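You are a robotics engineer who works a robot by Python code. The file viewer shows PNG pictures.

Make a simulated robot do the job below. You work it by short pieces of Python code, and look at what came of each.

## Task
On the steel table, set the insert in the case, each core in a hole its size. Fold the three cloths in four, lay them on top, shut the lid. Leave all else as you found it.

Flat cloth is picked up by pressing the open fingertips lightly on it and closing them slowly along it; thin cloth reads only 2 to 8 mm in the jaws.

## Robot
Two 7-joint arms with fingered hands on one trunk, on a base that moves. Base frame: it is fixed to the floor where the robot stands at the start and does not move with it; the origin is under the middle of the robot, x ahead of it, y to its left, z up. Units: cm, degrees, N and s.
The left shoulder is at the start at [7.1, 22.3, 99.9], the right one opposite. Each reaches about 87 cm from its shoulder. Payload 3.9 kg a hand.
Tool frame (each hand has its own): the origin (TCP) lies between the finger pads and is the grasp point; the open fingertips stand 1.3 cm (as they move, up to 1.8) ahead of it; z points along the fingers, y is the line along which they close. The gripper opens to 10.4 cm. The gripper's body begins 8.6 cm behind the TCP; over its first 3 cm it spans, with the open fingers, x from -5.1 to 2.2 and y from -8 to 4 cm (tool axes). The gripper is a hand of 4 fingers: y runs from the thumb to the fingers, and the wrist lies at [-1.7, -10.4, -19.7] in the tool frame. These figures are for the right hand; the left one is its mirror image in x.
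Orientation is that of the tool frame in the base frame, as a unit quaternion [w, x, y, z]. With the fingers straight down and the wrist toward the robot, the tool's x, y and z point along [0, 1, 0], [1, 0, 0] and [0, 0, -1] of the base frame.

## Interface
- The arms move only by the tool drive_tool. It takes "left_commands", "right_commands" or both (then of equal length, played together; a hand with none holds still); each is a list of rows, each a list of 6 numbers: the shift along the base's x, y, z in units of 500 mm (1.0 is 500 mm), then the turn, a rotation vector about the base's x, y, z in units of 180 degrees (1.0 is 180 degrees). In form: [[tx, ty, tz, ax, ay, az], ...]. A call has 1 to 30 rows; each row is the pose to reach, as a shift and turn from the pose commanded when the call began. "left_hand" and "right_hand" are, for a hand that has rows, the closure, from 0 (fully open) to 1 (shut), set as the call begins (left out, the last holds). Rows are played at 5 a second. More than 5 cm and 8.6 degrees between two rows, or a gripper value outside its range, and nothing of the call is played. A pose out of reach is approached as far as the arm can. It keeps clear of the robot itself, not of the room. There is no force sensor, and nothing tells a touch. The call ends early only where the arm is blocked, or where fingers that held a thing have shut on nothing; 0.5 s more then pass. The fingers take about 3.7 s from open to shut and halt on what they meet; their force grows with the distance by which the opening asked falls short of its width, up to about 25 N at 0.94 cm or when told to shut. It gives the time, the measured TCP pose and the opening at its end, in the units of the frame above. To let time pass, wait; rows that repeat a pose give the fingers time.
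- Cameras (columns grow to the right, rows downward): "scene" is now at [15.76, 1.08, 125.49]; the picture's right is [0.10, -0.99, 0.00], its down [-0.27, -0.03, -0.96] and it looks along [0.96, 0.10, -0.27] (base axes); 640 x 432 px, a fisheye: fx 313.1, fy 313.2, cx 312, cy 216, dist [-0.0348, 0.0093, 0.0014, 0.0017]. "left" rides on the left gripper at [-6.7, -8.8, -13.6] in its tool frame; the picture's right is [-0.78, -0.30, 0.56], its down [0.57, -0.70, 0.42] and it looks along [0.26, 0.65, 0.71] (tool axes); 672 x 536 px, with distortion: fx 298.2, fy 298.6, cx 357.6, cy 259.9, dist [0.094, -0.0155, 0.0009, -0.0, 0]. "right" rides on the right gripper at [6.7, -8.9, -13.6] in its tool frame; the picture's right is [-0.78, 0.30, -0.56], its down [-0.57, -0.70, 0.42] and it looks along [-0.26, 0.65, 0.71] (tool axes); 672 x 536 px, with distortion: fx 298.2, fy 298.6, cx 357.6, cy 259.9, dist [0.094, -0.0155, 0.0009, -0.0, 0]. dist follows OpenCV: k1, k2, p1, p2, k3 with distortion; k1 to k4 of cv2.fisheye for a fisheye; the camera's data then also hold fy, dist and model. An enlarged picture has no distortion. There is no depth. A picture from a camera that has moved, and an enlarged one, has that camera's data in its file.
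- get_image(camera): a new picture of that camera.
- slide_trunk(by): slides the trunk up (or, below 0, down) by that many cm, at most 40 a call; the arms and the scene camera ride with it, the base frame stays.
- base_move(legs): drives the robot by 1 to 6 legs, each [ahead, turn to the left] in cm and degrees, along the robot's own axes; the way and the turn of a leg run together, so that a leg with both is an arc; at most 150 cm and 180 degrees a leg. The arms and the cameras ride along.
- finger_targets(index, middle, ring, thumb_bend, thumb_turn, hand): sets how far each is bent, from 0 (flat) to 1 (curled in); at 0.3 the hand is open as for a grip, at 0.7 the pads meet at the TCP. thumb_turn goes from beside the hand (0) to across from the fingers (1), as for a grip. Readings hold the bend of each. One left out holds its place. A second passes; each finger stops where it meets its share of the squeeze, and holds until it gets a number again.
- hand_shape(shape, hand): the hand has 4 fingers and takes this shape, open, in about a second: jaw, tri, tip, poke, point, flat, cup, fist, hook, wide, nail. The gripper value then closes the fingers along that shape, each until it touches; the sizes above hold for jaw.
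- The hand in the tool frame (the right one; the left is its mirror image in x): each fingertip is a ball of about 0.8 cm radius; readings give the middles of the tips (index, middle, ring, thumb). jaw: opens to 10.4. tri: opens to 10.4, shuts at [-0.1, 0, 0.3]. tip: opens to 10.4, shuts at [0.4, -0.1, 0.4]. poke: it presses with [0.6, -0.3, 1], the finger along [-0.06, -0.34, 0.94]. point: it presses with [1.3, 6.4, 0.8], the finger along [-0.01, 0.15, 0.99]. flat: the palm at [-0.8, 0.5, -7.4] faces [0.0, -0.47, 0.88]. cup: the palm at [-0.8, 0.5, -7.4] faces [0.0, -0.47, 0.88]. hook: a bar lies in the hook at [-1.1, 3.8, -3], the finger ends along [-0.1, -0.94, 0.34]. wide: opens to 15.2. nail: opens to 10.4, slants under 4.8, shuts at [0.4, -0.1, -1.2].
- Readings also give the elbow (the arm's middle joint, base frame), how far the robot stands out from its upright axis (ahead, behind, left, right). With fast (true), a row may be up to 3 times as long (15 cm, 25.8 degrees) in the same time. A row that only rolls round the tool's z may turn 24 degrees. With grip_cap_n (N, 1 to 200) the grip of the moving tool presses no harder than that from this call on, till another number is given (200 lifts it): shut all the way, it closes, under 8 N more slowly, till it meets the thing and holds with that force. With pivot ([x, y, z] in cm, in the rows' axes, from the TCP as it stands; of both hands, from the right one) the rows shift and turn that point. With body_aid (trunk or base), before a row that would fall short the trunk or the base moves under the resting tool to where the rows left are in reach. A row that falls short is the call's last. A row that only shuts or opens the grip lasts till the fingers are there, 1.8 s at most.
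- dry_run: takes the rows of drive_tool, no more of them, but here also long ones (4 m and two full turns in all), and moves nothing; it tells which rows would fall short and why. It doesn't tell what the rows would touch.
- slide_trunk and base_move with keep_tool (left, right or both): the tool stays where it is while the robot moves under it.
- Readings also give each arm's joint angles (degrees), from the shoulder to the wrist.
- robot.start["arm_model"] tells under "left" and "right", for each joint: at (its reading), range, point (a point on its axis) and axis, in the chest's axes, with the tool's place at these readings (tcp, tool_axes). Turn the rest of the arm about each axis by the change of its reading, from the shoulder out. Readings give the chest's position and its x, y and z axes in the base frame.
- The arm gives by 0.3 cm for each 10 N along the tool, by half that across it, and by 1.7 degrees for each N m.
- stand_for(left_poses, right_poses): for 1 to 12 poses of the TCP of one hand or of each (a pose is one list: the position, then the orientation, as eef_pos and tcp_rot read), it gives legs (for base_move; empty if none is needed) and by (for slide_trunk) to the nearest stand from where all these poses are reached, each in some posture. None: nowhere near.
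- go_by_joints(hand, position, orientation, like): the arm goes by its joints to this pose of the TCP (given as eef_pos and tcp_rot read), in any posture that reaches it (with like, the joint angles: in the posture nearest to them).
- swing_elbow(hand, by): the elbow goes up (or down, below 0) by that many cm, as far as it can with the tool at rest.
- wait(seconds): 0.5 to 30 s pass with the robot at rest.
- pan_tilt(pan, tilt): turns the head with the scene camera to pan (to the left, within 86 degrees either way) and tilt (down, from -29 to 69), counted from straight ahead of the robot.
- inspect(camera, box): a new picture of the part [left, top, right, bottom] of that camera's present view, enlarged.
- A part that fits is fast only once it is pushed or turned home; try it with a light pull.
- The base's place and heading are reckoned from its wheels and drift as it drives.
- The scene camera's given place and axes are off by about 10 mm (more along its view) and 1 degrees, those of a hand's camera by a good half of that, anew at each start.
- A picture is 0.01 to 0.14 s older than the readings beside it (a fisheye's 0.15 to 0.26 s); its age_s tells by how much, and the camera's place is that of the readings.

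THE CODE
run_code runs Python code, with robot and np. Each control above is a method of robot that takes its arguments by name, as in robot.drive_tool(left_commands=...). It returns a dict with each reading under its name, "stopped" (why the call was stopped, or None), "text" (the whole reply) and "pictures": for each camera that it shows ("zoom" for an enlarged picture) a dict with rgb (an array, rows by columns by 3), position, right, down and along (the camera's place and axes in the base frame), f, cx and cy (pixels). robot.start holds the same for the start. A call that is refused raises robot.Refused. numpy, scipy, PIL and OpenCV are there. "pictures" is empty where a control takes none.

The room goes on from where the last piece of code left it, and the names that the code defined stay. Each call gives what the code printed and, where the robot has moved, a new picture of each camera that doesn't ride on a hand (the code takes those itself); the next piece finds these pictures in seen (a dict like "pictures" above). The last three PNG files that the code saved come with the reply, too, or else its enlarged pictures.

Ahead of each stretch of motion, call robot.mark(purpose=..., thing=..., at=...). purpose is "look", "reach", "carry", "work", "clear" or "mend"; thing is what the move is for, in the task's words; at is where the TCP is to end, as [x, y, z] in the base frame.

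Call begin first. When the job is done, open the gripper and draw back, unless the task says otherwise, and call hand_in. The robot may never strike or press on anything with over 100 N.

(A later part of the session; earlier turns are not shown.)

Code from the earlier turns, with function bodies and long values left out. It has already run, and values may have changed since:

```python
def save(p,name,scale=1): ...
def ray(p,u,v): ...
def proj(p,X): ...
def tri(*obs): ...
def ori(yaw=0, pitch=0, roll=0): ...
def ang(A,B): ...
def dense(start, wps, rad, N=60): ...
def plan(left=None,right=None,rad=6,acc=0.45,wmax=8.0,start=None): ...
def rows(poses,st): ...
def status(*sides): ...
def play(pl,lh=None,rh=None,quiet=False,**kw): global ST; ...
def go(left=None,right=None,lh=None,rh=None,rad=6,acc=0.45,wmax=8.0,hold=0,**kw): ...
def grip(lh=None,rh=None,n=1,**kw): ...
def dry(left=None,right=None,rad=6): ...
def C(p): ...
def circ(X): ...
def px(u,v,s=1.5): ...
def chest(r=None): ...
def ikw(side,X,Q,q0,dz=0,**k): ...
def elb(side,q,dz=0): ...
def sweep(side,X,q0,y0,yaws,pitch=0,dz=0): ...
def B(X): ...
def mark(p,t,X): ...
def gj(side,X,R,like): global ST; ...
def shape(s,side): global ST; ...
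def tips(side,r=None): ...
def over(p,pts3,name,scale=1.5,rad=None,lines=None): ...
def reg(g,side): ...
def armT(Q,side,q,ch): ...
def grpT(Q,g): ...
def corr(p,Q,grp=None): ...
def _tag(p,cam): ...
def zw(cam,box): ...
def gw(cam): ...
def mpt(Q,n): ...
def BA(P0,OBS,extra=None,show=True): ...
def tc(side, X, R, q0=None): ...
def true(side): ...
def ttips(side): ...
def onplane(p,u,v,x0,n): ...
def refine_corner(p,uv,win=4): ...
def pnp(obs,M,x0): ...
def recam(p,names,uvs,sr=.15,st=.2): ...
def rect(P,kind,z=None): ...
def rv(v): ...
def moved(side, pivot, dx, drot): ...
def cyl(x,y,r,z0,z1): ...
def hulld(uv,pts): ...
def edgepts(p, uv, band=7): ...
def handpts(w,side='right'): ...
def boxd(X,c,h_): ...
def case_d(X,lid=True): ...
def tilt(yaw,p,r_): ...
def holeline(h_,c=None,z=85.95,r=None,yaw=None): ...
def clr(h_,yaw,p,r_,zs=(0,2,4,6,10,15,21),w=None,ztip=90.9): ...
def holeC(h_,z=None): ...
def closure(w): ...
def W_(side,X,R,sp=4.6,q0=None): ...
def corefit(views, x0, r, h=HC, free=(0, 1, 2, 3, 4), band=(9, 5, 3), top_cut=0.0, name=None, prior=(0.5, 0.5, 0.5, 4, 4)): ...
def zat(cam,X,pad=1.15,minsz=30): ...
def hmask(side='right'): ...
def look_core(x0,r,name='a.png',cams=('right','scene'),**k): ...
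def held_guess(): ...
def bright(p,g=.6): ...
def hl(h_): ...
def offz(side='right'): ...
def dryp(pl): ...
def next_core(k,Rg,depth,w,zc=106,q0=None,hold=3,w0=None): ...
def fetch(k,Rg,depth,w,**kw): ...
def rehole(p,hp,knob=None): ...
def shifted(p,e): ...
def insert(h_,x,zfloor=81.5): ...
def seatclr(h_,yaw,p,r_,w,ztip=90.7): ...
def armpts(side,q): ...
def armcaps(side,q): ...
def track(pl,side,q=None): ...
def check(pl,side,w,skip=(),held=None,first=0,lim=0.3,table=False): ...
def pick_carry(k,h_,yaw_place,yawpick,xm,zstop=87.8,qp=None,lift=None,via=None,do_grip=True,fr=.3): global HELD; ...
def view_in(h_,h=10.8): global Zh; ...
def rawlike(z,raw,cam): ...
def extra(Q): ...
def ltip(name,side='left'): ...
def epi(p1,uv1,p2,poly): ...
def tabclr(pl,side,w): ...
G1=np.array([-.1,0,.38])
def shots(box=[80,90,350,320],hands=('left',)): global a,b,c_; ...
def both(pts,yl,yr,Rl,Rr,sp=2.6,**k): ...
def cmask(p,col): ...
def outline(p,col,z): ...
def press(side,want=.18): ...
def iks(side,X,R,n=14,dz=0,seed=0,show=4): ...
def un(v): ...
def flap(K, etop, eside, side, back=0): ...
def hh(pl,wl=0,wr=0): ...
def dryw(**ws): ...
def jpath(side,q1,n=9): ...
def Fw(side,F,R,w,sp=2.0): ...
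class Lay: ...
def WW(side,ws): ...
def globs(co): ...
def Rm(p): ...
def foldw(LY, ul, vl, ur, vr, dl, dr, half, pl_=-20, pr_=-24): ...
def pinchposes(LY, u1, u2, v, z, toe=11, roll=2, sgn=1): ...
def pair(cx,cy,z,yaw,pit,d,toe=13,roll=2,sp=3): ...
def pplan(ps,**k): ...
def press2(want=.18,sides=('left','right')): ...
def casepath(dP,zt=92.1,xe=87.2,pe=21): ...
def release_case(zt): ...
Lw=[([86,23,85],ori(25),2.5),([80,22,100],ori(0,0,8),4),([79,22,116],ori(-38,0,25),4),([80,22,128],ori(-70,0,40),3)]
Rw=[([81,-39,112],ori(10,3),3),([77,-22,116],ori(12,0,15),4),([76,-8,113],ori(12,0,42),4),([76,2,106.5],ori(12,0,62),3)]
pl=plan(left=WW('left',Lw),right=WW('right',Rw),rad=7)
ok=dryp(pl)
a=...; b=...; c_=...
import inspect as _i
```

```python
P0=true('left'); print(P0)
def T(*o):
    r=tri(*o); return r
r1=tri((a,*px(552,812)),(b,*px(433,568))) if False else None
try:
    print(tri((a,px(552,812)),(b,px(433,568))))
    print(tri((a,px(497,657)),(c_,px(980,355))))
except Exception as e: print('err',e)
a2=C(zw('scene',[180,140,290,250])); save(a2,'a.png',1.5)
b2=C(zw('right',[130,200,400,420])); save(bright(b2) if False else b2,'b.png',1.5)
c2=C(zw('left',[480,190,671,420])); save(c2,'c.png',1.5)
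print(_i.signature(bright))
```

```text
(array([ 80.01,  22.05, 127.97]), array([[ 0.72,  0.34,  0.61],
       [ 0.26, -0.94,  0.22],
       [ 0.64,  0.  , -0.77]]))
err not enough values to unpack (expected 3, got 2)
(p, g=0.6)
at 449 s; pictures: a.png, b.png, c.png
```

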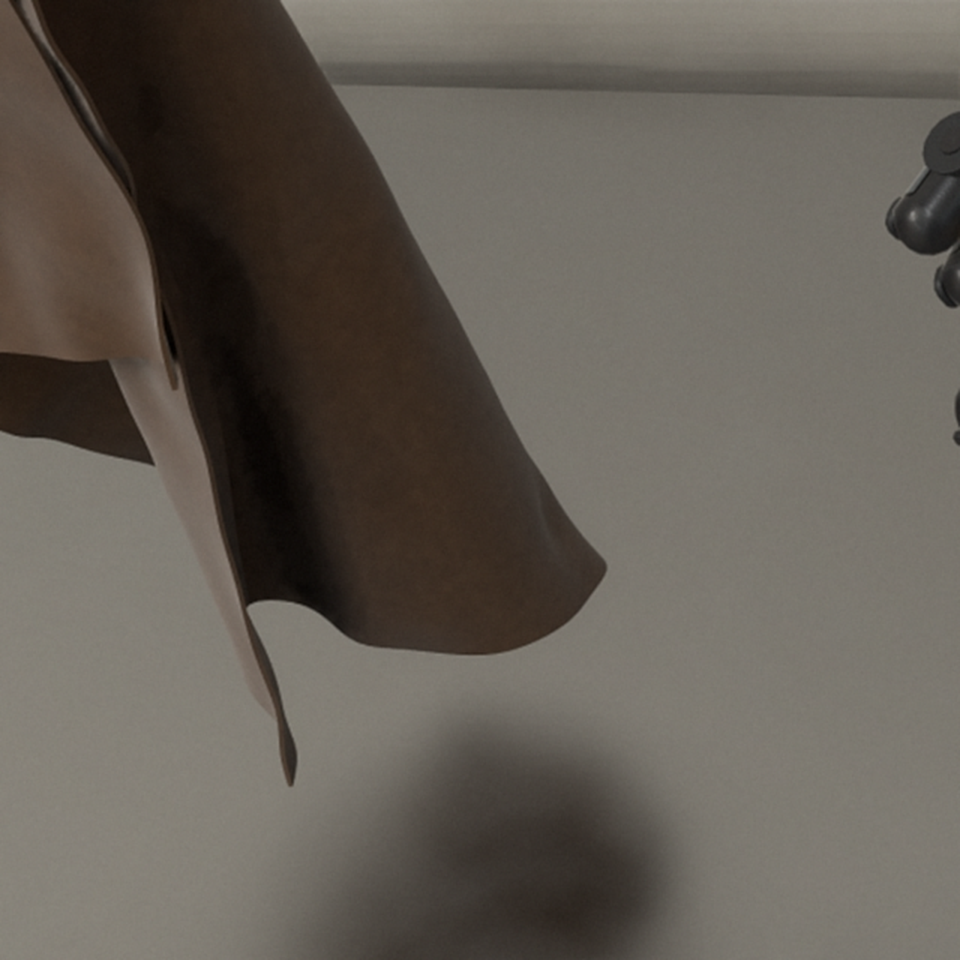

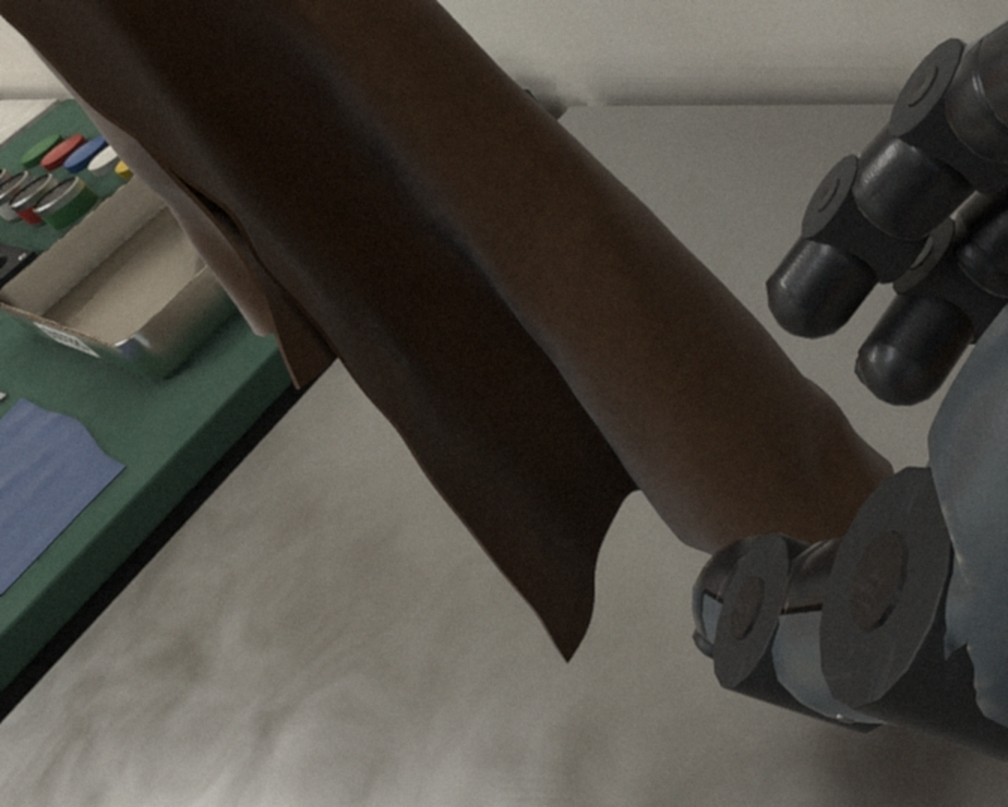

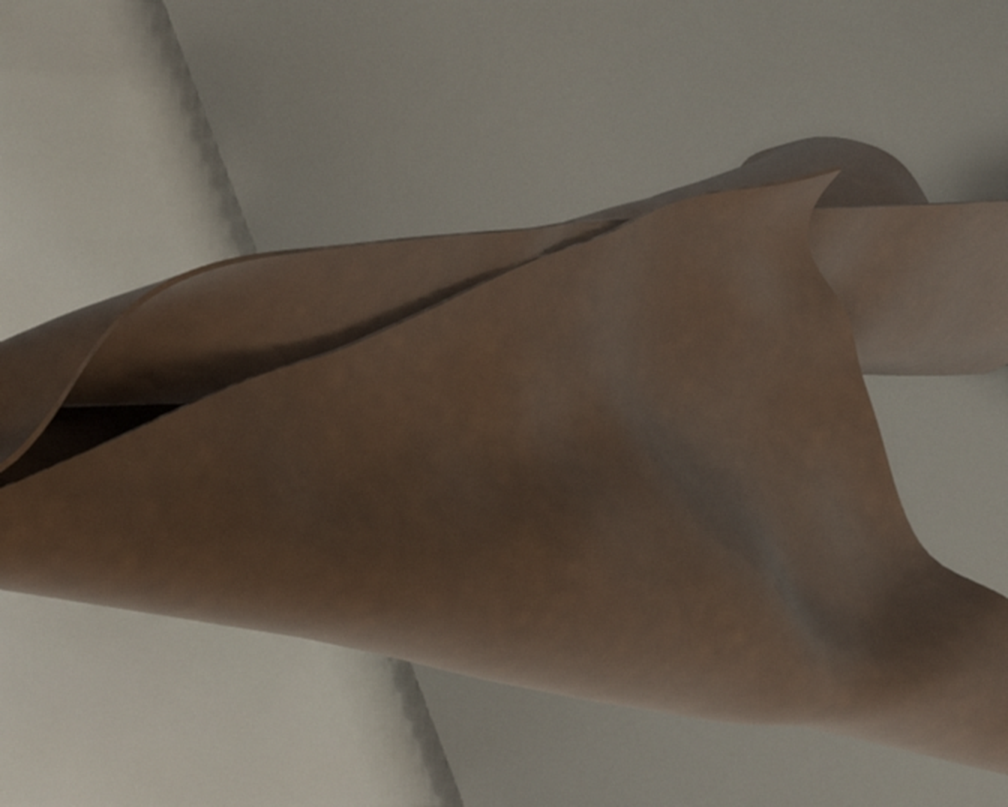

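```python
P0=true('left')[0]
K1=tri((a2,*px(291,786)),(b2,*px(567,661))); print('low',K1)
K2=tri((a2,*px(174,390)),(b2,*px(299,388)),(c2,*px(841,171))); print('high',K2)
print(tri((a2,*px(174,390)),(c2,*px(841,171))),tri((a2,*px(174,390)),(b2,*px(299,388))))
k1=np.array(K1[0] if isinstance(K1,tuple) else K1); k2=np.array(K2[0] if isinstance(K2,tuple) else K2)
print(np.linalg.norm(k1-P0),np.linalg.norm(k2-P0))
print(ttips('left'))
```

```text
low (array([74.48, 20.72, 90.73]), [0.05, 0.05])
high (array([ 75.1 ,  19.79, 104.77]), [0.12, 0.09, 0.09])
(array([ 75.27,  19.8 , 104.58]), [0.05, 0.05]) (array([ 74.98,  19.59, 104.91]), [0.02, 0.02])
37.66825044688919 23.812193343404942
[[ 79.91  21.65 127.2 ]
 [ 80.94  22.42 128.43]
 [ 78.11  21.95 134.86]
 [ 80.11  22.74 127.88]]
at 449 s; pictures: none, as the robot has not moved
```

```python
import scipy.sparse as _sp, scipy.sparse.linalg as _spl, time as _t
from scipy.spatial import cKDTree as _KD
class Cl:
    def __init__(s,Lu=39.5,Lv=29.3,nu=21,nv=16,c=2.5,ks=3000.):
        s.nu,s.nv=nu,nv
        U,Vv=np.meshgrid(np.linspace(0,Lu,nu),np.linspace(0,Lv,nv),indexing='ij'); s.uv=np.c_[U.ravel(),Vv.ravel()]
        ix=lambda i,j:i*nv+j; T=[]
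        for i in range(nu-1):
            for j in range(nv-1):
                T+=[(ix(i,j),ix(i+1,j),ix(i+1,j+1)),(ix(i,j),ix(i+1,j+1),ix(i,j+1))] if (i+j)%2==0 else [(ix(i,j),ix(i+1,j),ix(i,j+1)),(ix(i+1,j),ix(i+1,j+1),ix(i,j+1))]
        s.T=np.array(T); s.n=nu*nv; ed={}
        for t in T:
            for k in range(3): ed.setdefault(tuple(sorted((t[k],t[(k+1)%3]))),[]).append(t[(k+2)%3])
        s.E=np.array(list(ed)); s.l0=np.linalg.norm(s.uv[s.E[:,0]]-s.uv[s.E[:,1]],axis=1)
        A=Lu*Lv/len(T); s.m=np.zeros(s.n); np.add.at(s.m,s.T.ravel(),A/3)
        def cot(p,q): return p@q/abs(p[0]*q[1]-p[1]*q[0])
        r=[];cc=[];vv=[]
        for (i,j),o in ed.items():
            if len(o)<2: continue
            x0,x1,x2,x3=s.uv[[i,j,o[0],o[1]]]; e0,e1,e2,e3,e4=x1-x0,x2-x0,x3-x0,x2-x1,x3-x1
            c01,c02,c03,c04=cot(e0,e1),cot(e0,e2),cot(-e0,e3),cot(-e0,e4)
            K=np.array([c03+c04,c01+c02,-c01-c03,-c02-c04]); M=np.outer(K,K)/(2*A); idx=[i,j,o[0],o[1]]
            for p in range(4):
                for q in range(4): r.append(idx[p]);cc.append(idx[q]);vv.append(M[p,q])
        s.Q=_sp.csr_matrix((vv,(r,cc)),shape=(s.n,s.n)); s.c=c; s.ks=ks
        s.Q3=_sp.kron(s.Q,_sp.eye(3)).tocsr()
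    def pairs(s,X,d):
        pr=_KD(X).query_pairs(d,output_type='ndarray')
        if len(pr): pr=pr[np.linalg.norm(s.uv[pr[:,0]]-s.uv[pr[:,1]],axis=1)>4.5]
        return pr.reshape(-1,2)
    def en(s,X,X0,mu,pi,pt,dc,grad=False):
        d=X[s.E[:,0]]-X[s.E[:,1]]; l=np.linalg.norm(d,axis=1); QX=s.c**3*(s.Q@X); kp=5000
        e=.5*s.ks*((l-s.l0)**2).sum()+.5*(X*QX).sum()+s.m@X[:,2]+.5*mu*(s.m[:,None]*(X-X0)**2).sum()+.5*kp*((X[pi]-pt)**2).sum()
        pr=s.pairs(X,dc) if dc else np.zeros((0,2),int); dd=X[pr[:,0]]-X[pr[:,1]]; ll=np.linalg.norm(dd,axis=1); kc=30
        e+=.5*kc*((dc-ll)**2).sum()
        if not grad: return e
        g=QX+mu*s.m[:,None]*(X-X0); g[:,2]+=s.m; g[pi]+=kp*(X[pi]-pt)
        nn=d/l[:,None]; f=s.ks*(l-s.l0)[:,None]*nn; np.add.at(g,s.E[:,0],f); np.add.at(g,s.E[:,1],-f)
        o=nn[:,:,None]*nn[:,None,:]; Hh=s.ks*(o+np.maximum(0,1-s.l0/l)[:,None,None]*(np.eye(3)-o)); EE=s.E
        if len(pr):
            n2=dd/ll[:,None]; f=kc*(ll-dc)[:,None]*n2; np.add.at(g,pr[:,0],f); np.add.at(g,pr[:,1],-f)
            Hh=np.r_[Hh,kc*n2[:,:,None]*n2[:,None,:]]; EE=np.r_[EE,pr]
        R_=[];C_=[];V_=[]; k=np.arange(3)
        for p,q,sg in((0,0,1),(1,1,1),(0,1,-1),(1,0,-1)):
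            R_.append(np.broadcast_to(3*EE[:,p,None,None]+k[None,:,None],Hh.shape).ravel()); C_.append(np.broadcast_to(3*EE[:,q,None,None]+k[None,None,:],Hh.shape).ravel()); V_.append(sg*Hh.ravel())
        dg=mu*s.m.copy(); dg[pi]+=kp
        H=_sp.csc_matrix((np.concatenate(V_),(np.concatenate(R_),np.concatenate(C_))),shape=(3*s.n,)*2)+s.c**3*s.Q3+_sp.diags(np.repeat(dg,3))
        return e,g,H
    def relax(s,X,pi,pt,it=60,mu=.05,dc=1.5):
        for k in range(it):
            e,g,H=s.en(X,X,mu,pi,pt,dc,True); dx=-_spl.splu(H.tocsc(),permc_spec='MMD_AT_PLUS_A',diag_pivot_thresh=0).solve(g.ravel()).reshape(-1,3)
            al=min(1,.8/np.abs(dx).max())
            while s.en(X+al*dx,X,mu,pi,pt,dc)>e and al>1e-3: al*=.5
            X=X+al*dx
            if np.abs(dx).max()<.004: break
        return X
cl=Cl()
# how flap() relates the tool to the cloth's edges
for sd,e in (('right',[0,1,0]),('left',[0,-1,0])):
    print(sd,flap(np.zeros(3),np.array(e,float),np.array([0,0,-1.]),sd))
print(ori(0,0,0),ori(0,0,30),ori(0,30,0))
d1=C(zw('scene',[150,50,230,130])); save(d1,'a.png',1.5)
d2=C(zw('left',[310,250,450,380])); save(d2,'c.png',1.5)
# silhouette points
print('left bulge', epi(a,px(338,665),c_,[px(540,528),px(790,566),px(1007,602)]))
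```

```text
right (array([ 0. ,  1.9, -1.9]), array([[ 0.,  1., -0.],
       [ 1., -0.,  0.],
       [ 0., -0., -1.]]))
left (array([ 0. , -1.9, -1.9]), array([[-0.,  1.,  0.],
       [ 1.,  0.,  0.],
       [ 0.,  0., -1.]]))
[[ 0.  1.  0.]
 [ 1.  0.  0.]
 [ 0.  0. -1.]] [[ 0.    1.    0.  ]
 [ 0.87  0.    0.5 ]
 [ 0.5   0.   -0.87]] [[ 0.    0.87  0.5 ]
 [ 1.    0.    0.  ]
 [ 0.    0.5  -0.87]]
left bulge (array([ 70.32,  22.99, 125.32]), 4.82)
at 449 s; pictures: a.png, c.png
```

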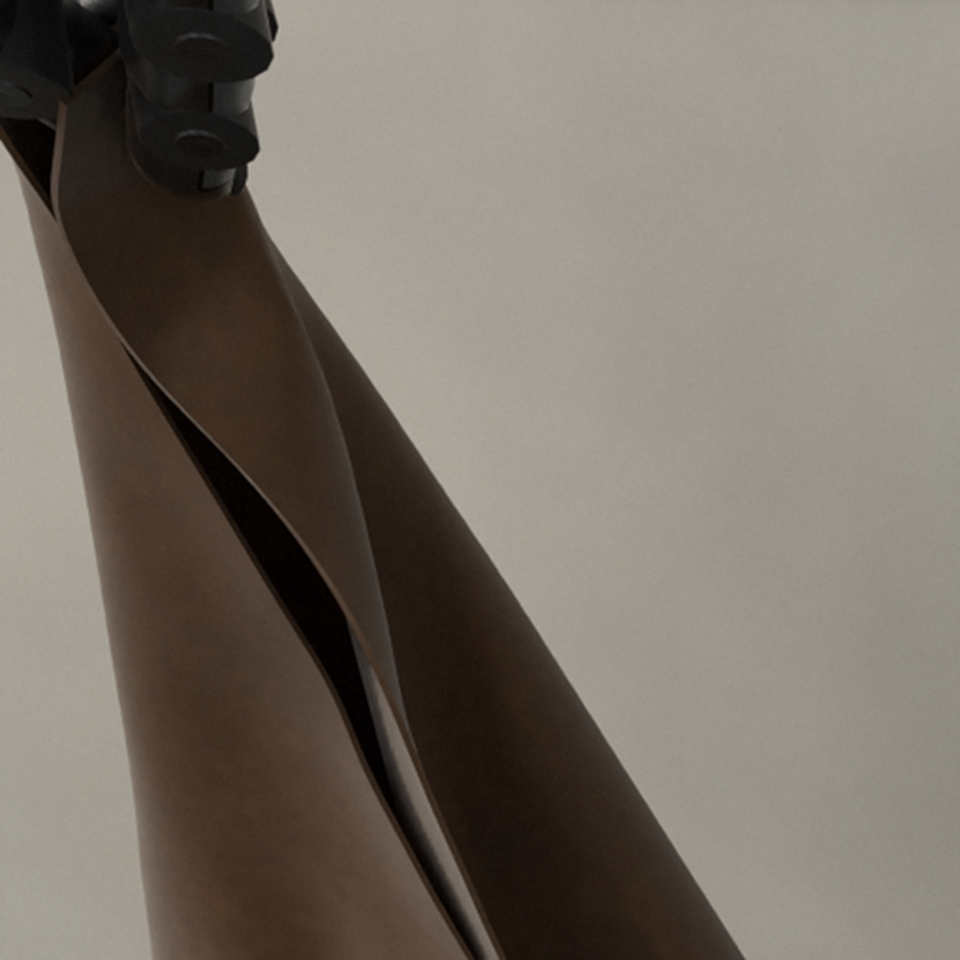

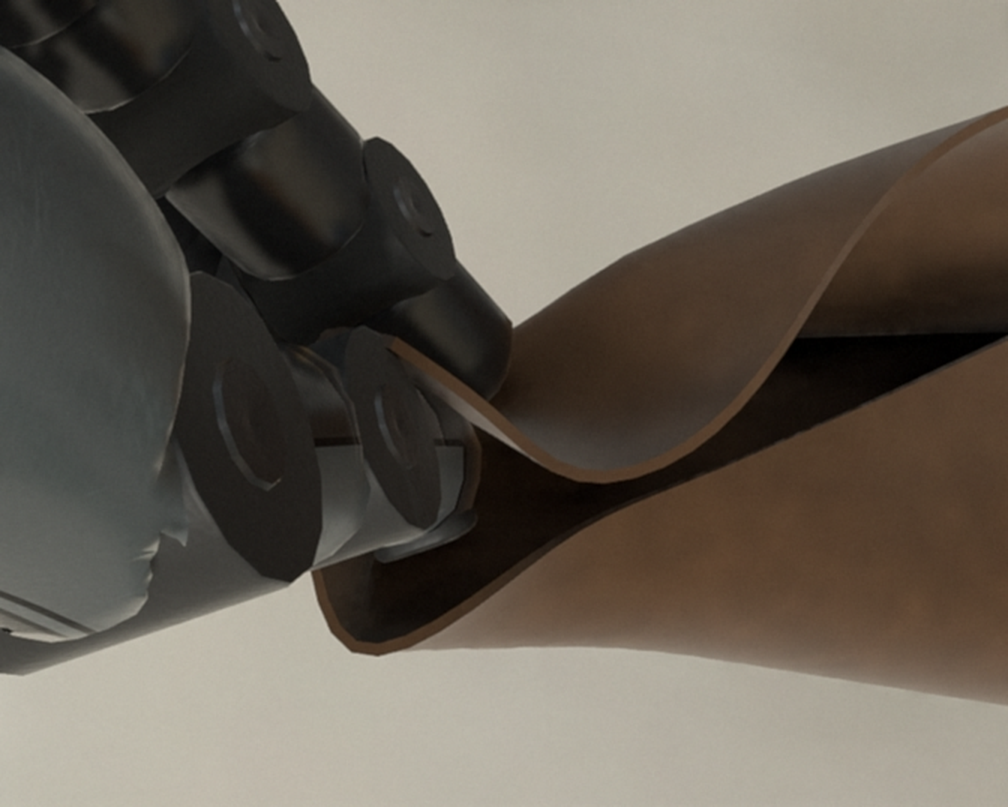

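```python
Pl,Rl=true('left')
L0=tri((d1,*px(65,100)),(d2,*px(390,340))); print(L0, Rl.T@(L0[0]-Pl))
polyK1=[px(*q) for q in [(390,340),(470,405),(545,460),(600,475),(670,465),(730,415),(790,335),(850,240),(920,160),(1007,110)]]
for q in [(57,170),(62,225),(95,295),(135,350),(200,415),(270,495),(335,590)]:
    r=epi(d1,px(*q),d2,polyK1); print('K1e',r,Rl.T@(r[0]-Pl))
polyK2=[px(*q) for q in [(320,570),(335,620),(372,650),(430,635),(520,570),(620,510),(800,430),(1007,338)]]
for q in [(3,132),(50,212),(140,375),(230,510)]:
    r=epi(d1,px(*q),d2,polyK2); print('K2e',r,Rl.T@(r[0]-Pl))
polyK2=[px(*q) for q in [(0,490),(180,405),(370,335),(540,255),(640,215),(700,196),(780,187),(841,171)]]
for q in [(20,30),(80,125),(135,205),(155,280)]:
    print('K2e',epi(a2,px(*q),c2,polyK2))
polyB=[px(*q) for q in [(841,171),(815,210),(808,250),(835,295),(858,350),(885,470),(905,525),(940,565),(1007,598)]]
for q in [(110,360),(50,358),(0,352)]:
    print('bot',epi(a2,px(*q),c2,polyB))
for q in [(430,652),(400,655),(370,665),(340,665)]:
    print('bot',epi(a,px(*q),c2,polyB))
polyD=[px(*q) for q in [(567,661),(592,610),(598,550),(620,505),(637,490),(680,535),(712,553),(850,520),(890,470)]]
for q in [(296,745),(275,680),(247,608),(290,602),(360,643),(480,655),(560,630),(606,568)]:
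    print('D',epi(a2,px(*q),b2,polyD))
```

```text
(array([ 78.29,  22.  , 128.36]), [0.05, 0.05]) [-1.   -0.54 -1.35]
K1e (array([ 77.5 ,  22.  , 128.53]), 0.0) [-1.45 -0.81 -1.96]
K1e (array([ 77.28,  22.06, 128.15]), 0.0) [-1.84 -0.94 -1.78]
K1e (array([ 76.79,  21.76, 127.73]), 0.0) [-2.54 -0.83 -1.83]
K1e (array([ 76.4 ,  21.38, 127.41]), 0.0) [-3.13 -0.61 -1.91]
K1e (array([ 76.18,  20.91, 126.93]), 0.0) [-3.72 -0.24 -1.77]
K1e (array([ 76.11,  20.53, 126.23]), 0.0) [-4.32  0.09 -1.36]
K1e (array([ 76.38,  20.32, 125.53]), 0.62) [-4.63  0.37 -0.71]
K2e (array([ 77.58,  22.39, 128.82]), 0.0) [-1.11 -1.15 -2.05]
K2e (array([ 77.4 ,  22.19, 128.21]), 0.0) [-1.68 -1.02 -1.74]
K2e (array([ 77.08,  21.84, 126.9 ]), 0.0) [-2.85 -0.81 -1.  ]
K2e (array([ 77.11,  21.53, 125.74]), 0.22) [-3.66 -0.51 -0.16]
K2e (array([ 74.21,  19.18, 115.31]), 0.0)
K2e (array([ 74.44,  18.91, 113.91]), 0.38)
K2e (array([ 74.86,  18.63, 112.63]), 0.98)
K2e (array([ 74.95,  18.54, 111.75]), 1.72)
bot (array([ 80.7 ,  23.41, 104.25]), 0.54)
bot (array([ 79.85,  23.62, 105.31]), 0.96)
bot (array([ 79.17,  23.78, 106.23]), 1.24)
bot (array([ 70.2 ,  21.97, 122.74]), 0.44)
bot (array([ 69.88,  22.35, 123.07]), 0.0)
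bot (array([ 70.65,  23.87, 122.27]), 0.0)
bot (array([ 70.62,  24.65, 122.28]), 0.0)
D (array([ 75.29,  20.26, 101.55]), 0.58)
D (array([ 76.03,  20.59, 101.76]), 0.0)
D (array([ 77.26,  21.24, 102.05]), 0.0)
D (array([ 76.99,  20.39, 102.49]), 0.0)
D (array([ 75.89,  18.99, 102.76]), 0.0)
D (array([ 74.68,  16.66, 103.88]), 0.04)
D (array([ 74.39,  15.24, 104.73]), 0.02)
D (array([ 75.  ,  14.55, 105.37]), 0.0)
at 449 s; pictures: none, as the robot has not moved
```

```python
polyK1=[(390,340),(470,405),(545,460),(600,475),(670,465),(730,415),(790,335),(850,240),(920,160),(1007,110)]
for q in [(57,170),(62,225),(95,295),(135,350),(200,415),(270,495),(335,590)]:
    r=epi(d1,q,d2,polyK1); print('K1e',r,Rl.T@(r[0]-Pl))
polyK2=[(320,570),(335,620),(372,650),(430,635),(520,570),(620,510),(800,430),(1007,338)]
for q in [(3,132),(50,212),(140,375),(230,510)]:
    r=epi(d1,q,d2,polyK2); print('K2e',r,Rl.T@(r[0]-Pl))
polyK2=[(0,490),(180,405),(370,335),(540,255),(640,215),(700,196),(780,187),(841,171)]
for q in [(20,30),(80,125),(135,205),(155,280)]:
    print('K2e',epi(a2,q,c2,polyK2))
polyB=[(841,171),(815,210),(808,250),(835,295),(858,350),(885,470),(905,525),(940,565),(1007,598)]
for q in [(110,360),(50,358),(0,352)]:
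    print('bot',epi(a2,q,c2,polyB))
for q in [(430,652),(400,655),(370,665),(340,665)]:
    print('bot',epi(a,q,c2,polyB))
polyD=[(567,661),(592,610),(598,550),(620,505),(637,490),(680,535),(712,553),(850,520),(890,470)]
for q in [(296,745),(275,680),(247,608),(290,602),(360,643),(480,655),(560,630),(606,568)]:
    print('D',epi(a2,q,b2,polyD))
```

```text
K1e (array([ 78.62,  22.76, 127.34]), 0.0) [-1.21 -1.14 -0.21]
K1e (array([ 78.92,  23.23, 126.46]), 0.0) [-1.44 -1.49  0.75]
K1e (array([ 79.06,  23.3 , 125.39]), 0.0) [-2.01 -1.51  1.67]
K1e (array([ 78.8 ,  22.91, 124.69]), 0.0) [-2.75 -1.24  1.97]
K1e (array([ 78.46,  22.15, 123.85]), 0.0) [-3.73 -0.64  2.24]
K1e (array([ 77.77,  21.2 , 122.93]), 0.0) [-5.07  0.02  2.32]
K1e (array([ 77.33,  20.56, 121.6 ]), 0.0) [-6.41  0.47  2.93]
K2e (array([ 80.07,  24.17, 127.29]), 0.0) [ 0.17 -1.98  1.02]
K2e (array([ 79.67,  23.77, 126.33]), 0.0) [-0.84 -1.74  1.42]
K2e (array([ 79.12,  23.2 , 124.15]), 0.0) [-2.79 -1.4   2.64]
K2e (array([ 79.09,  22.7 , 122.  ]), 0.02) [-4.33 -0.95  4.15]
K2e (array([ 77.07,  20.73, 112.83]), 0.02)
K2e (array([ 76.92,  20.26, 110.6 ]), 0.02)
K2e (array([ 76.92,  19.83, 108.46]), 0.0)
K2e (array([ 76.34,  19.74, 106.88]), 0.0)
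bot (array([ 76.84,  21.77, 103.94]), 0.0)
bot (array([ 77.1 ,  23.27, 103.71]), 0.0)
bot (array([ 77.73,  24.74, 103.24]), 0.0)
bot (array([ 78.29,  26.06, 102.87]), 0.0)
bot (array([ 78.52,  28.2 , 102.34]), 0.0)
bot (array([ 77.17,  29.1 , 103.11]), 0.52)
bot (array([ 75.79,  29.18, 105.1 ]), 1.54)
D (array([75.55, 20.73, 90.98]), 0.02)
D (array([77.57, 21.69, 91.15]), 0.02)
D (array([80.82, 23.46, 90.12]), 0.0)
D (array([80.64, 22.09, 90.63]), 0.0)
D (array([80.15, 20.34, 89.46]), 0.0)
D (array([74.08, 14.47, 96.87]), 0.0)
D (array([73.12, 12.02, 99.11]), 0.0)
D (array([ 73.91,  10.87, 100.41]), 0.0)
at 449 s; pictures: none, as the robot has not moved
```

```python
def atdist(p,uv,P0,d):
    o=np.array(p['position']); r=ray(p,*px(*uv)); r=np.array(r[1] if isinstance(r,tuple) else r); r/=np.linalg.norm(r)
    bq=r@(o-P0); cq=(o-P0)@(o-P0)-d*d; return o+r*(-bq+np.sqrt(bq*bq-cq))
for q,d in [((606,568),46.5),((606,568),44),((480,655),42),((360,643),40),((247,608),39)]: print(q,atdist(a2,q,Pl,d))
def cone_init(cl,apex,cs):
    cs=np.array(cs,float); dirs=np.c_[cs[:,0]-apex[0],cs[:,1]-apex[1],np.full(len(cs),-24.)]; dirs/=np.linalg.norm(dirs,axis=1)[:,None]
    from scipy.interpolate import CubicSpline
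    s_=np.r_[0,np.cumsum(np.linalg.norm(np.diff(dirs,axis=0),axis=1))]; print('len',s_[-1]); f=CubicSpline(s_/s_[-1],dirs)
    r=np.linalg.norm(cl.uv,axis=1); ph=np.arctan2(cl.uv[:,0],cl.uv[:,1])/(np.pi/2)
    D_=f(ph); D_/=np.linalg.norm(D_,axis=1)[:,None]
    return apex+r[:,None]*D_
def pins(cl,Pt,Rt,ang=0,c0=(-1.2,-1.35),sg=1):
    pi=np.where((cl.uv[:,0]<2.5)&(cl.uv[:,1]<2.5))[0]; ca,sa=np.cos(np.radians(ang)),np.sin(np.radians(ang))
    u,v=cl.uv[pi].T; x=c0[0]+sg*(v*ca+u*sa); z=c0[1]+u*ca-v*sa
    return pi,Pt+np.c_[x,0*x,z]@Rt.T
def show(cl,X,p,name):
    from PIL import Image,ImageDraw
    im=Image.fromarray(p['rgb']).resize((int(p['rgb'].shape[1]*1.5),int(p['rgb'].shape[0]*1.5))); dr=ImageDraw.Draw(im)
    G=X.reshape(cl.nu,cl.nv,3)
    def ln(Y,col,w): dr.line([tuple(np.array(proj(p,y))[:2]*1.5) for y in Y],fill=col,width=w)
    for i in range(0,cl.nu,2): ln(G[i],(200,200,200),1)
    ln(G[0],(255,0,0),2); ln(G[:,0],(0,255,0),2); ln(G[-1],(0,255,255),2); ln(G[:,-1],(255,255,0),2)
    im.save(name)
cs=[(75.3,19.8),(77.1,23.3),(78.5,28),(80.5,29.5),(83,27),(84.5,22),(85.5,17.5),(83,15.5),(81,18),(80,21.5),(77.5,19.5),(75.5,18)]
res={}
for c in (1.3,2.0):
    cl.c=c; t0=_t.time(); X=cone_init(cl,np.array([80,22,129.]),cs); pi,pt=pins(cl,Pl,Rl)
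    X=cl.relax(X,pi,pt,it=150,dc=1.3); res[c]=X; G=X.reshape(cl.nu,cl.nv,3)
    print(c,_t.time()-t0,'K2',G[0,-1],'K1',G[-1,0],'D',G[-1,-1])
show(cl,res[1.3],a,'a.png'); show(cl,res[2.0],a,'b.png')
```

```text
(606, 568) [88.57 15.77 82.7 ]
(606, 568) [86.65 15.12 85.02]
(480, 655) [82.28 18.02 86.22]
(360, 643) [81.28 20.93 88.  ]
(247, 608) [81.68 23.95 89.05]
len 1.6331203638238332
1.3 1.0880579948425293 K2 [ 85.77  16.09 104.17] K1 [73.49 18.95 91.11] D [81.16 26.35 81.13]
len 1.6331203638238332
2.0 1.097630500793457 K2 [ 83.73  12.38 104.66] K1 [72.89 16.72 91.54] D [82.35 28.2  81.28]
Traceback (most recent call last):
  File "code193", line 30, in <module>
    show(cl,res[1.3],a,'a.png'); show(cl,res[2.0],a,'b.png')
    ~~~~^^^^^^^^^^^^^^^^^^^^^^^
  File "code193", line 21, in show
    for i in range(0,cl.nu,2): ln(G[i],(200,200,200),1)
                               ~~^^^^^^^^^^^^^^^^^^^^^^
  File "code193", line 20, in ln
    def ln(Y,col,w): dr.line([tuple(np.array(proj(p,y))[:2]*1.5) for y in Y],fill=col,width=w)
                     ~~~~~~~^^^^^^^^^^^^^^^^^^^^^^^^^^^^^^^^^^^^^^^^^^^^^^^^^^^^^^^^^^^^^^^^^^
ValueError: incorrect coordinate type
at 449 s; pictures: none, as the robot has not moved
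```

```python
def show(cl,X,p,name):
    from PIL import Image,ImageDraw
    im=Image.fromarray(p['rgb']).resize((int(p['rgb'].shape[1]*1.5),int(p['rgb'].shape[0]*1.5))); dr=ImageDraw.Draw(im)
    G=X.reshape(cl.nu,cl.nv,3)
    def ln(Y,col,w): dr.line([tuple(float(t)*1.5 for t in np.ravel(proj(p,y))[:2]) for y in Y],fill=col,width=w)
    for i in range(0,cl.nu,2): ln(G[i],(200,200,200),1)
    ln(G[0],(255,0,0),2); ln(G[:,0],(0,255,0),2); ln(G[-1],(0,255,255),2); ln(G[:,-1],(255,255,0),2)
    im.save(name)
def section(cl,X,z):
    out=[]
    for t in cl.T:
        Y=X[t]; s_=Y[:,2]-z; pts=[]
        for k in range(3):
            if s_[k]*s_[(k+1)%3]<0: f=s_[k]/(s_[k]-s_[(k+1)%3]); pts.append(Y[k,:2]*(1-f)+Y[(k+1)%3,:2]*f)
        if len(pts)==2: out.append(pts)
    return out
def sheet(cl,items,name,ctr=(80,22),S=10,W=320):
    from PIL import Image,ImageDraw
    n=len(items); cols=min(n,4); im=Image.new('RGB',(W*cols,W*((n+cols-1)//cols)),'white'); dr=ImageDraw.Draw(im)
    for k,(lab,X) in enumerate(items):
        ox,oy=W*(k%cols),W*(k//cols); m=lambda p:(float(ox+W/2-(p[1]-ctr[1])*S),float(oy+W/2-(p[0]-ctr[0])*S))
        G=X.reshape(cl.nu,cl.nv,3); dr.rectangle([ox,oy,ox+W-1,oy+W-1],outline='gray'); dr.text((ox+4,oy+4),lab,fill='black')
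        for dz,col in((8,(170,170,255)),(1.5,(0,0,0))):
            for p,q in section(cl,X,G[0,-1,2]+dz): dr.line([m(p),m(q)],fill=col,width=2)
        for Y,col in((G[0,-1],'red'),(G[-1,0],'green'),(G[-1,-1],'orange'),(np.array(ctr),'gray')):
            x,y=m(Y); dr.ellipse([x-4,y-4,x+4,y+4],fill=col)
    im.save(name)
cl=Cl(nu=28,nv=21); items=[]
for c in (1.0,1.5,2.2):
    cl.c=c; X=cone_init(cl,np.array([80,22,129.]),cs); pi,pt=pins(cl,Pl,Rl)
    X=cl.relax(X,pi,pt,it=30,mu=1,dc=1.7); items.append((f'c{c} early',X)); X=cl.relax(X,pi,pt,it=200,mu=.2,dc=1.7); res[c]=X; G=X.reshape(cl.nu,cl.nv,3); items.append((f'c{c}',X))
    print(c,'K2',G[0,-1],'K1',G[-1,0],'D',G[-1,-1])
sheet(cl,items,'b.png'); show(cl,res[1.5],a,'a.png')
```

```text
len 1.6331203638238332
1.0 K2 [ 83.91  16.39 102.61] K1 [73.13 20.54 90.47] D [80.74 27.15 80.49]
len 1.6331203638238332
1.5 K2 [ 85.68  17.09 103.09] K1 [74.9  23.87 90.4 ] D [81.61 26.36 80.4 ]
len 1.6331203638238332
2.2 K2 [ 82.42  12.8  103.44] K1 [73.52 18.71 90.68] D [82.28 28.08 80.56]
at 449 s; pictures: b.png, a.png
```

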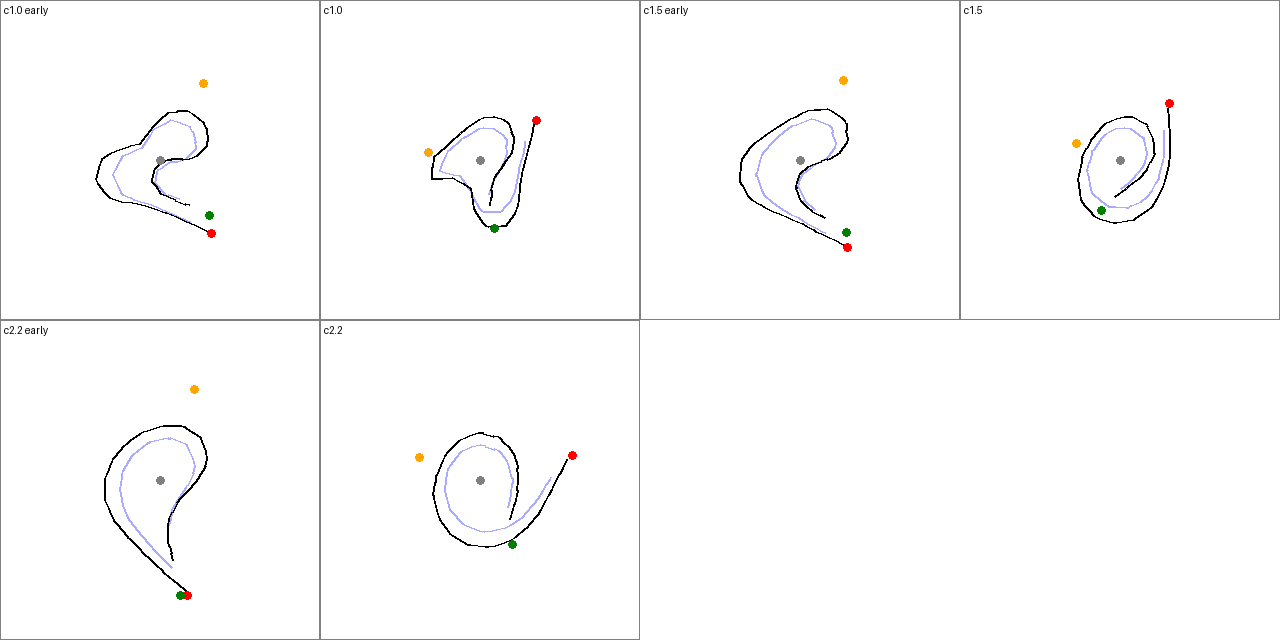

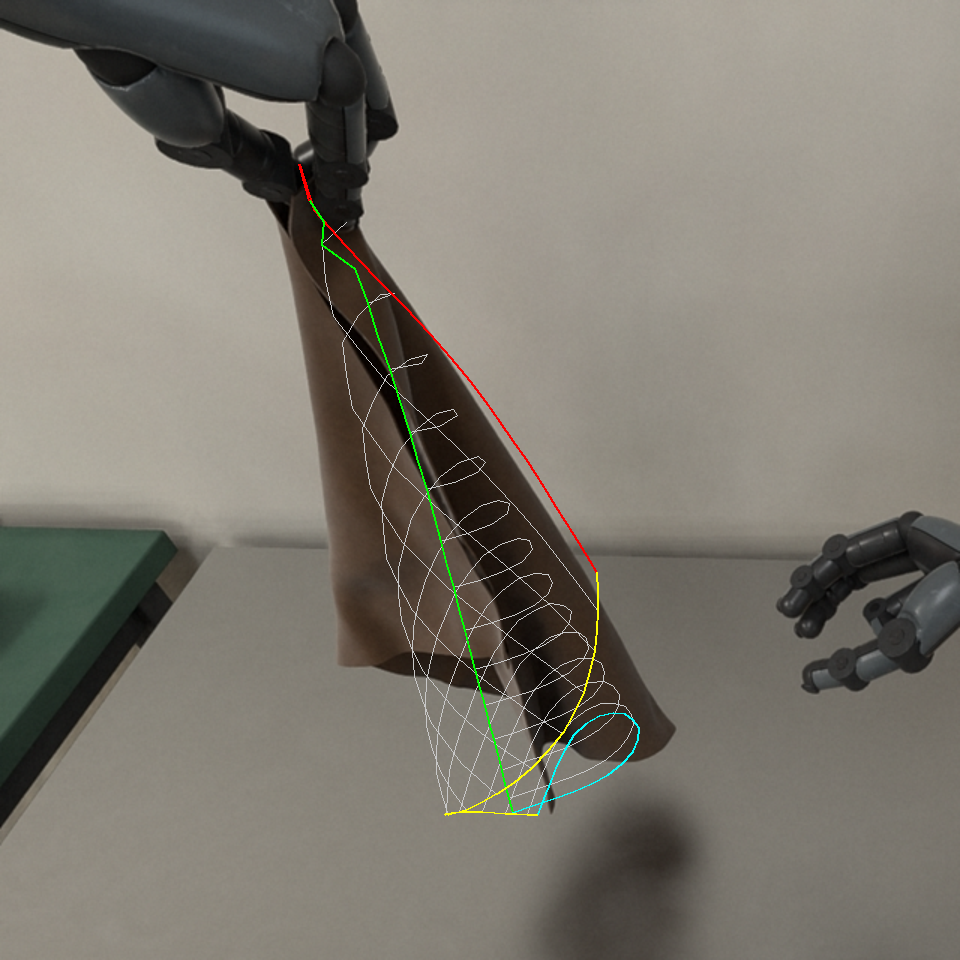

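```python
items=[]
for c in (1.2,1.8):
  cl.c=c; X0=cone_init(cl,np.array([80,22,129.]),cs); pi,pt=pins(cl,Pl,Rl); X0=cl.relax(X0,pi,pt,it=15,mu=1,dc=1.7)
  X=X0; prev=40
  for ro in (20,0,-20,-45):
    for r_ in np.linspace(prev,ro,4)[1:]:
        pi,pt=pins(cl,Pl,ori(-70,0,r_)); X=cl.relax(X,pi,pt,it=4,mu=1,dc=1.7)
    prev=ro; Y=cl.relax(X,pi,pt,it=120,mu=.2,dc=1.7); items.append((f'c{c} roll{ro}',Y))
sheet(cl,items,'b.png')
```

```text
len 1.6331203638238332
len 1.6331203638238332
at 449 s; pictures: b.png
```

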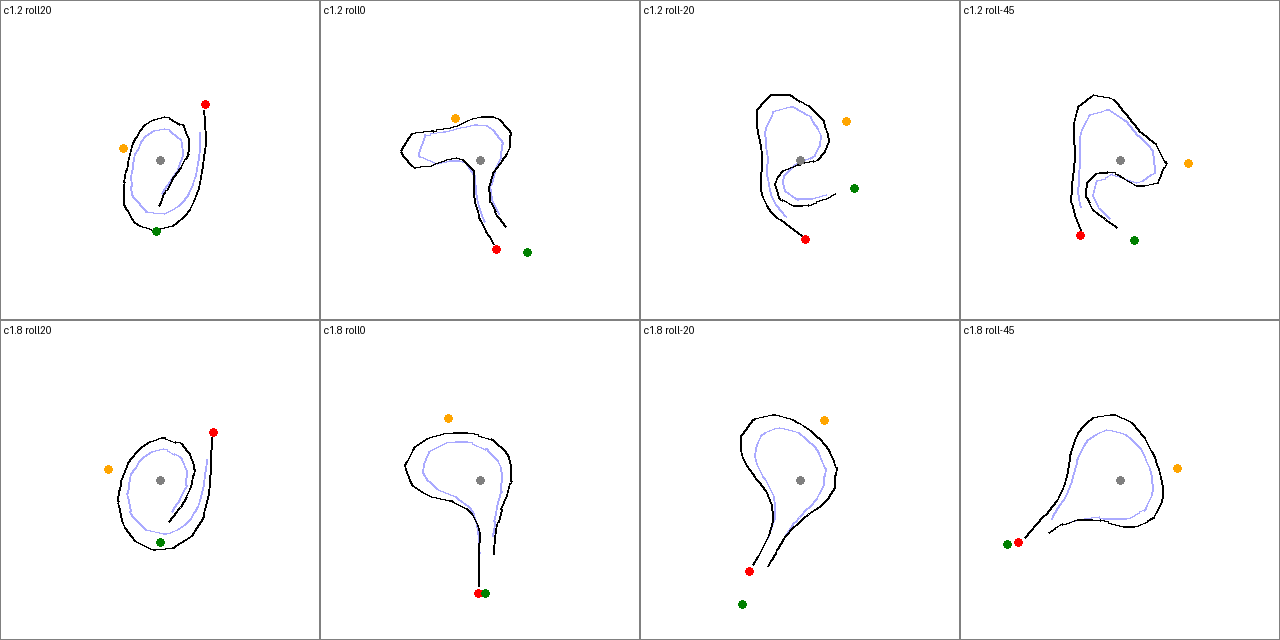

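```python
for X_,R_ in [([86,22,128.5],ori(-70,0,75)),([88,24,128.5],ori(-70,0,75)),([86,24,128.5],ori(-70,0,70)),([84,22,128.5],ori(-70,0,70))]:
    pl=plan(left=WW('left',[(np.array(X_,float),R_,1.5)]))
    print(X_,dryp(pl)); print(track(pl,'left'))
```

```text
7 rows: every row is in reach
[86, 22, 128.5] True
[array([ 61.55, 103.31, -32.98, 132.79,  95.08, -50.59, -24.29]), array([ 46.6 ,  99.42, -18.87, 133.72,  85.96, -51.32, -22.66]), array([ 37.54,  93.32, -12.36, 135.3 ,  71.99, -52.09, -21.42]), array([ 33.68,  89.35, -12.64, 136.39,  58.39, -50.47, -20.43]), array([ 31.03,  85.17, -14.48, 136.46,  44.97, -48.63, -20.02]), array([ 30.79,  85.91, -18.29, 135.91,  35.65, -44.65, -16.74]), array([ 31.83,  88.12, -21.27, 135.57,  31.73, -42.04, -13.38])]
8 rows: every row is in reach
[88, 24, 128.5] True
[array([ 58.98, 102.67, -30.21, 132.4 ,  94.98, -51.23, -24.5 ]), array([ 45.98,  98.62, -18.09, 132.76,  86.54, -52.06, -23.71]), array([ 40.55,  96.22, -15.35, 133.56,  76.92, -50.17, -22.93]), array([ 36.22,  92.78, -13.89, 133.89,  66.72, -48.92, -22.59]), array([ 33.07,  88.83, -13.77, 133.69,  56.46, -47.7 , -22.83]), array([ 30.39,  83.42, -13.79, 132.87,  46.42, -47.07, -24.52]), array([ 30.55,  85.41, -18.09, 131.81,  38.03, -41.59, -20.65]), array([ 31.74,  87.81, -21.32, 131.28,  34.25, -38.57, -17.07])]
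7 rows: every row is in reach
[86, 24, 128.5] True
[array([ 60.59, 103.17, -31.92, 132.54,  95.39, -50.86, -24.57]), array([ 48.95, 101.13, -21.46, 133.17,  88.36, -50.15, -23.7 ]), array([ 39.24,  97.89, -14.24, 134.1 ,  77.66, -48.92, -22.72]), array([ 32.56,  91.83,  -9.94, 134.59,  65.99, -49.71, -23.17]), array([ 29.24,  88.23, -10.05, 134.66,  55.29, -47.86, -23.38]), array([ 27.43,  85.46, -10.64, 134.31,  47.93, -46.48, -23.83]), array([ 27.35,  87.21, -12.23, 134.12,  45.29, -43.91, -21.91])]
6 rows: every row is in reach
[84, 22, 128.5] True
[array([ 63.34, 103.87, -34.98, 133.1 ,  95.11, -50.  , -24.24]), array([ 46.91, 101.15, -19.74, 134.51,  85.73, -49.56, -22.17]), array([ 38.57,  99.98, -15.46, 136.85,  71.98, -45.95, -18.68]), array([ 31.48,  95.03, -12.54, 138.1 ,  56.41, -45.51, -16.5 ]), array([ 28.56,  90.51, -12.56, 138.39,  45.98, -45.83, -16.4 ]), array([ 28.05,  90.04, -13.36, 138.37,  42.43, -45.05, -15.67])]
at 449 s; pictures: scene
```

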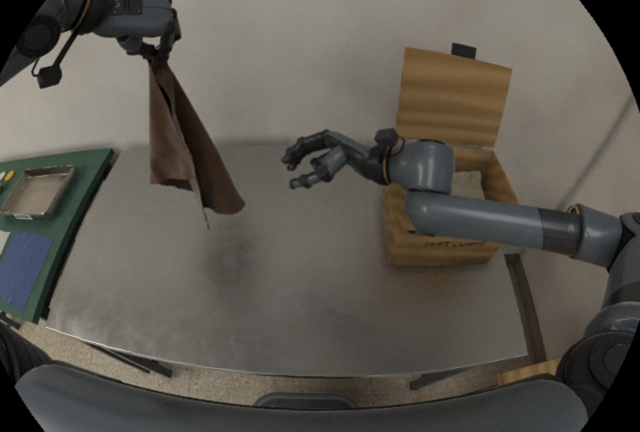

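```python
X_=np.array([86,23,128.5]); pl=plan(left=WW('left',[(X_,ori(-70,0,75),1.5)]))
assert dryp(pl)
mark('work','brown cloth',X_); play(pl); robot.wait(seconds=1.5)
status()
a=C(zw('scene',[110,30,330,270])); b=C(gw('right')); c_=C(gw('left'))
save(a,'a.png',1.5); save(b,'b.png',1.5); save(c_,'c.png',1.5)
```

```text
7 rows: every row is in reach
rows 7 t 451.0 chest z 124.81
left at [ 86.08  23.19 128.63] off [0.01 0.05 0.01] rot off [-0.09  0.22 -0.02] w 0.0 q [ 70 105 -66 136  21 -29   8] elb [ 39.  49. 134.]
left at [ 86.08  23.19 128.63] off [0.01 0.05 0.01] rot off [-0.09  0.22 -0.02] w 0.0 q [ 70 105 -66 136  21 -29   8] elb [ 39.  49. 134.]
right at [ 75.61   2.08 106.01] off [ 0.07 -0.04  0.  ] rot off [-0.3  -0.23  0.27] w 3.49 q [ 52  71 -75 126  28  -8 115] elb [ 50. -46. 121.]
at 453 s; pictures: scene, a.png, b.png, c.png
```

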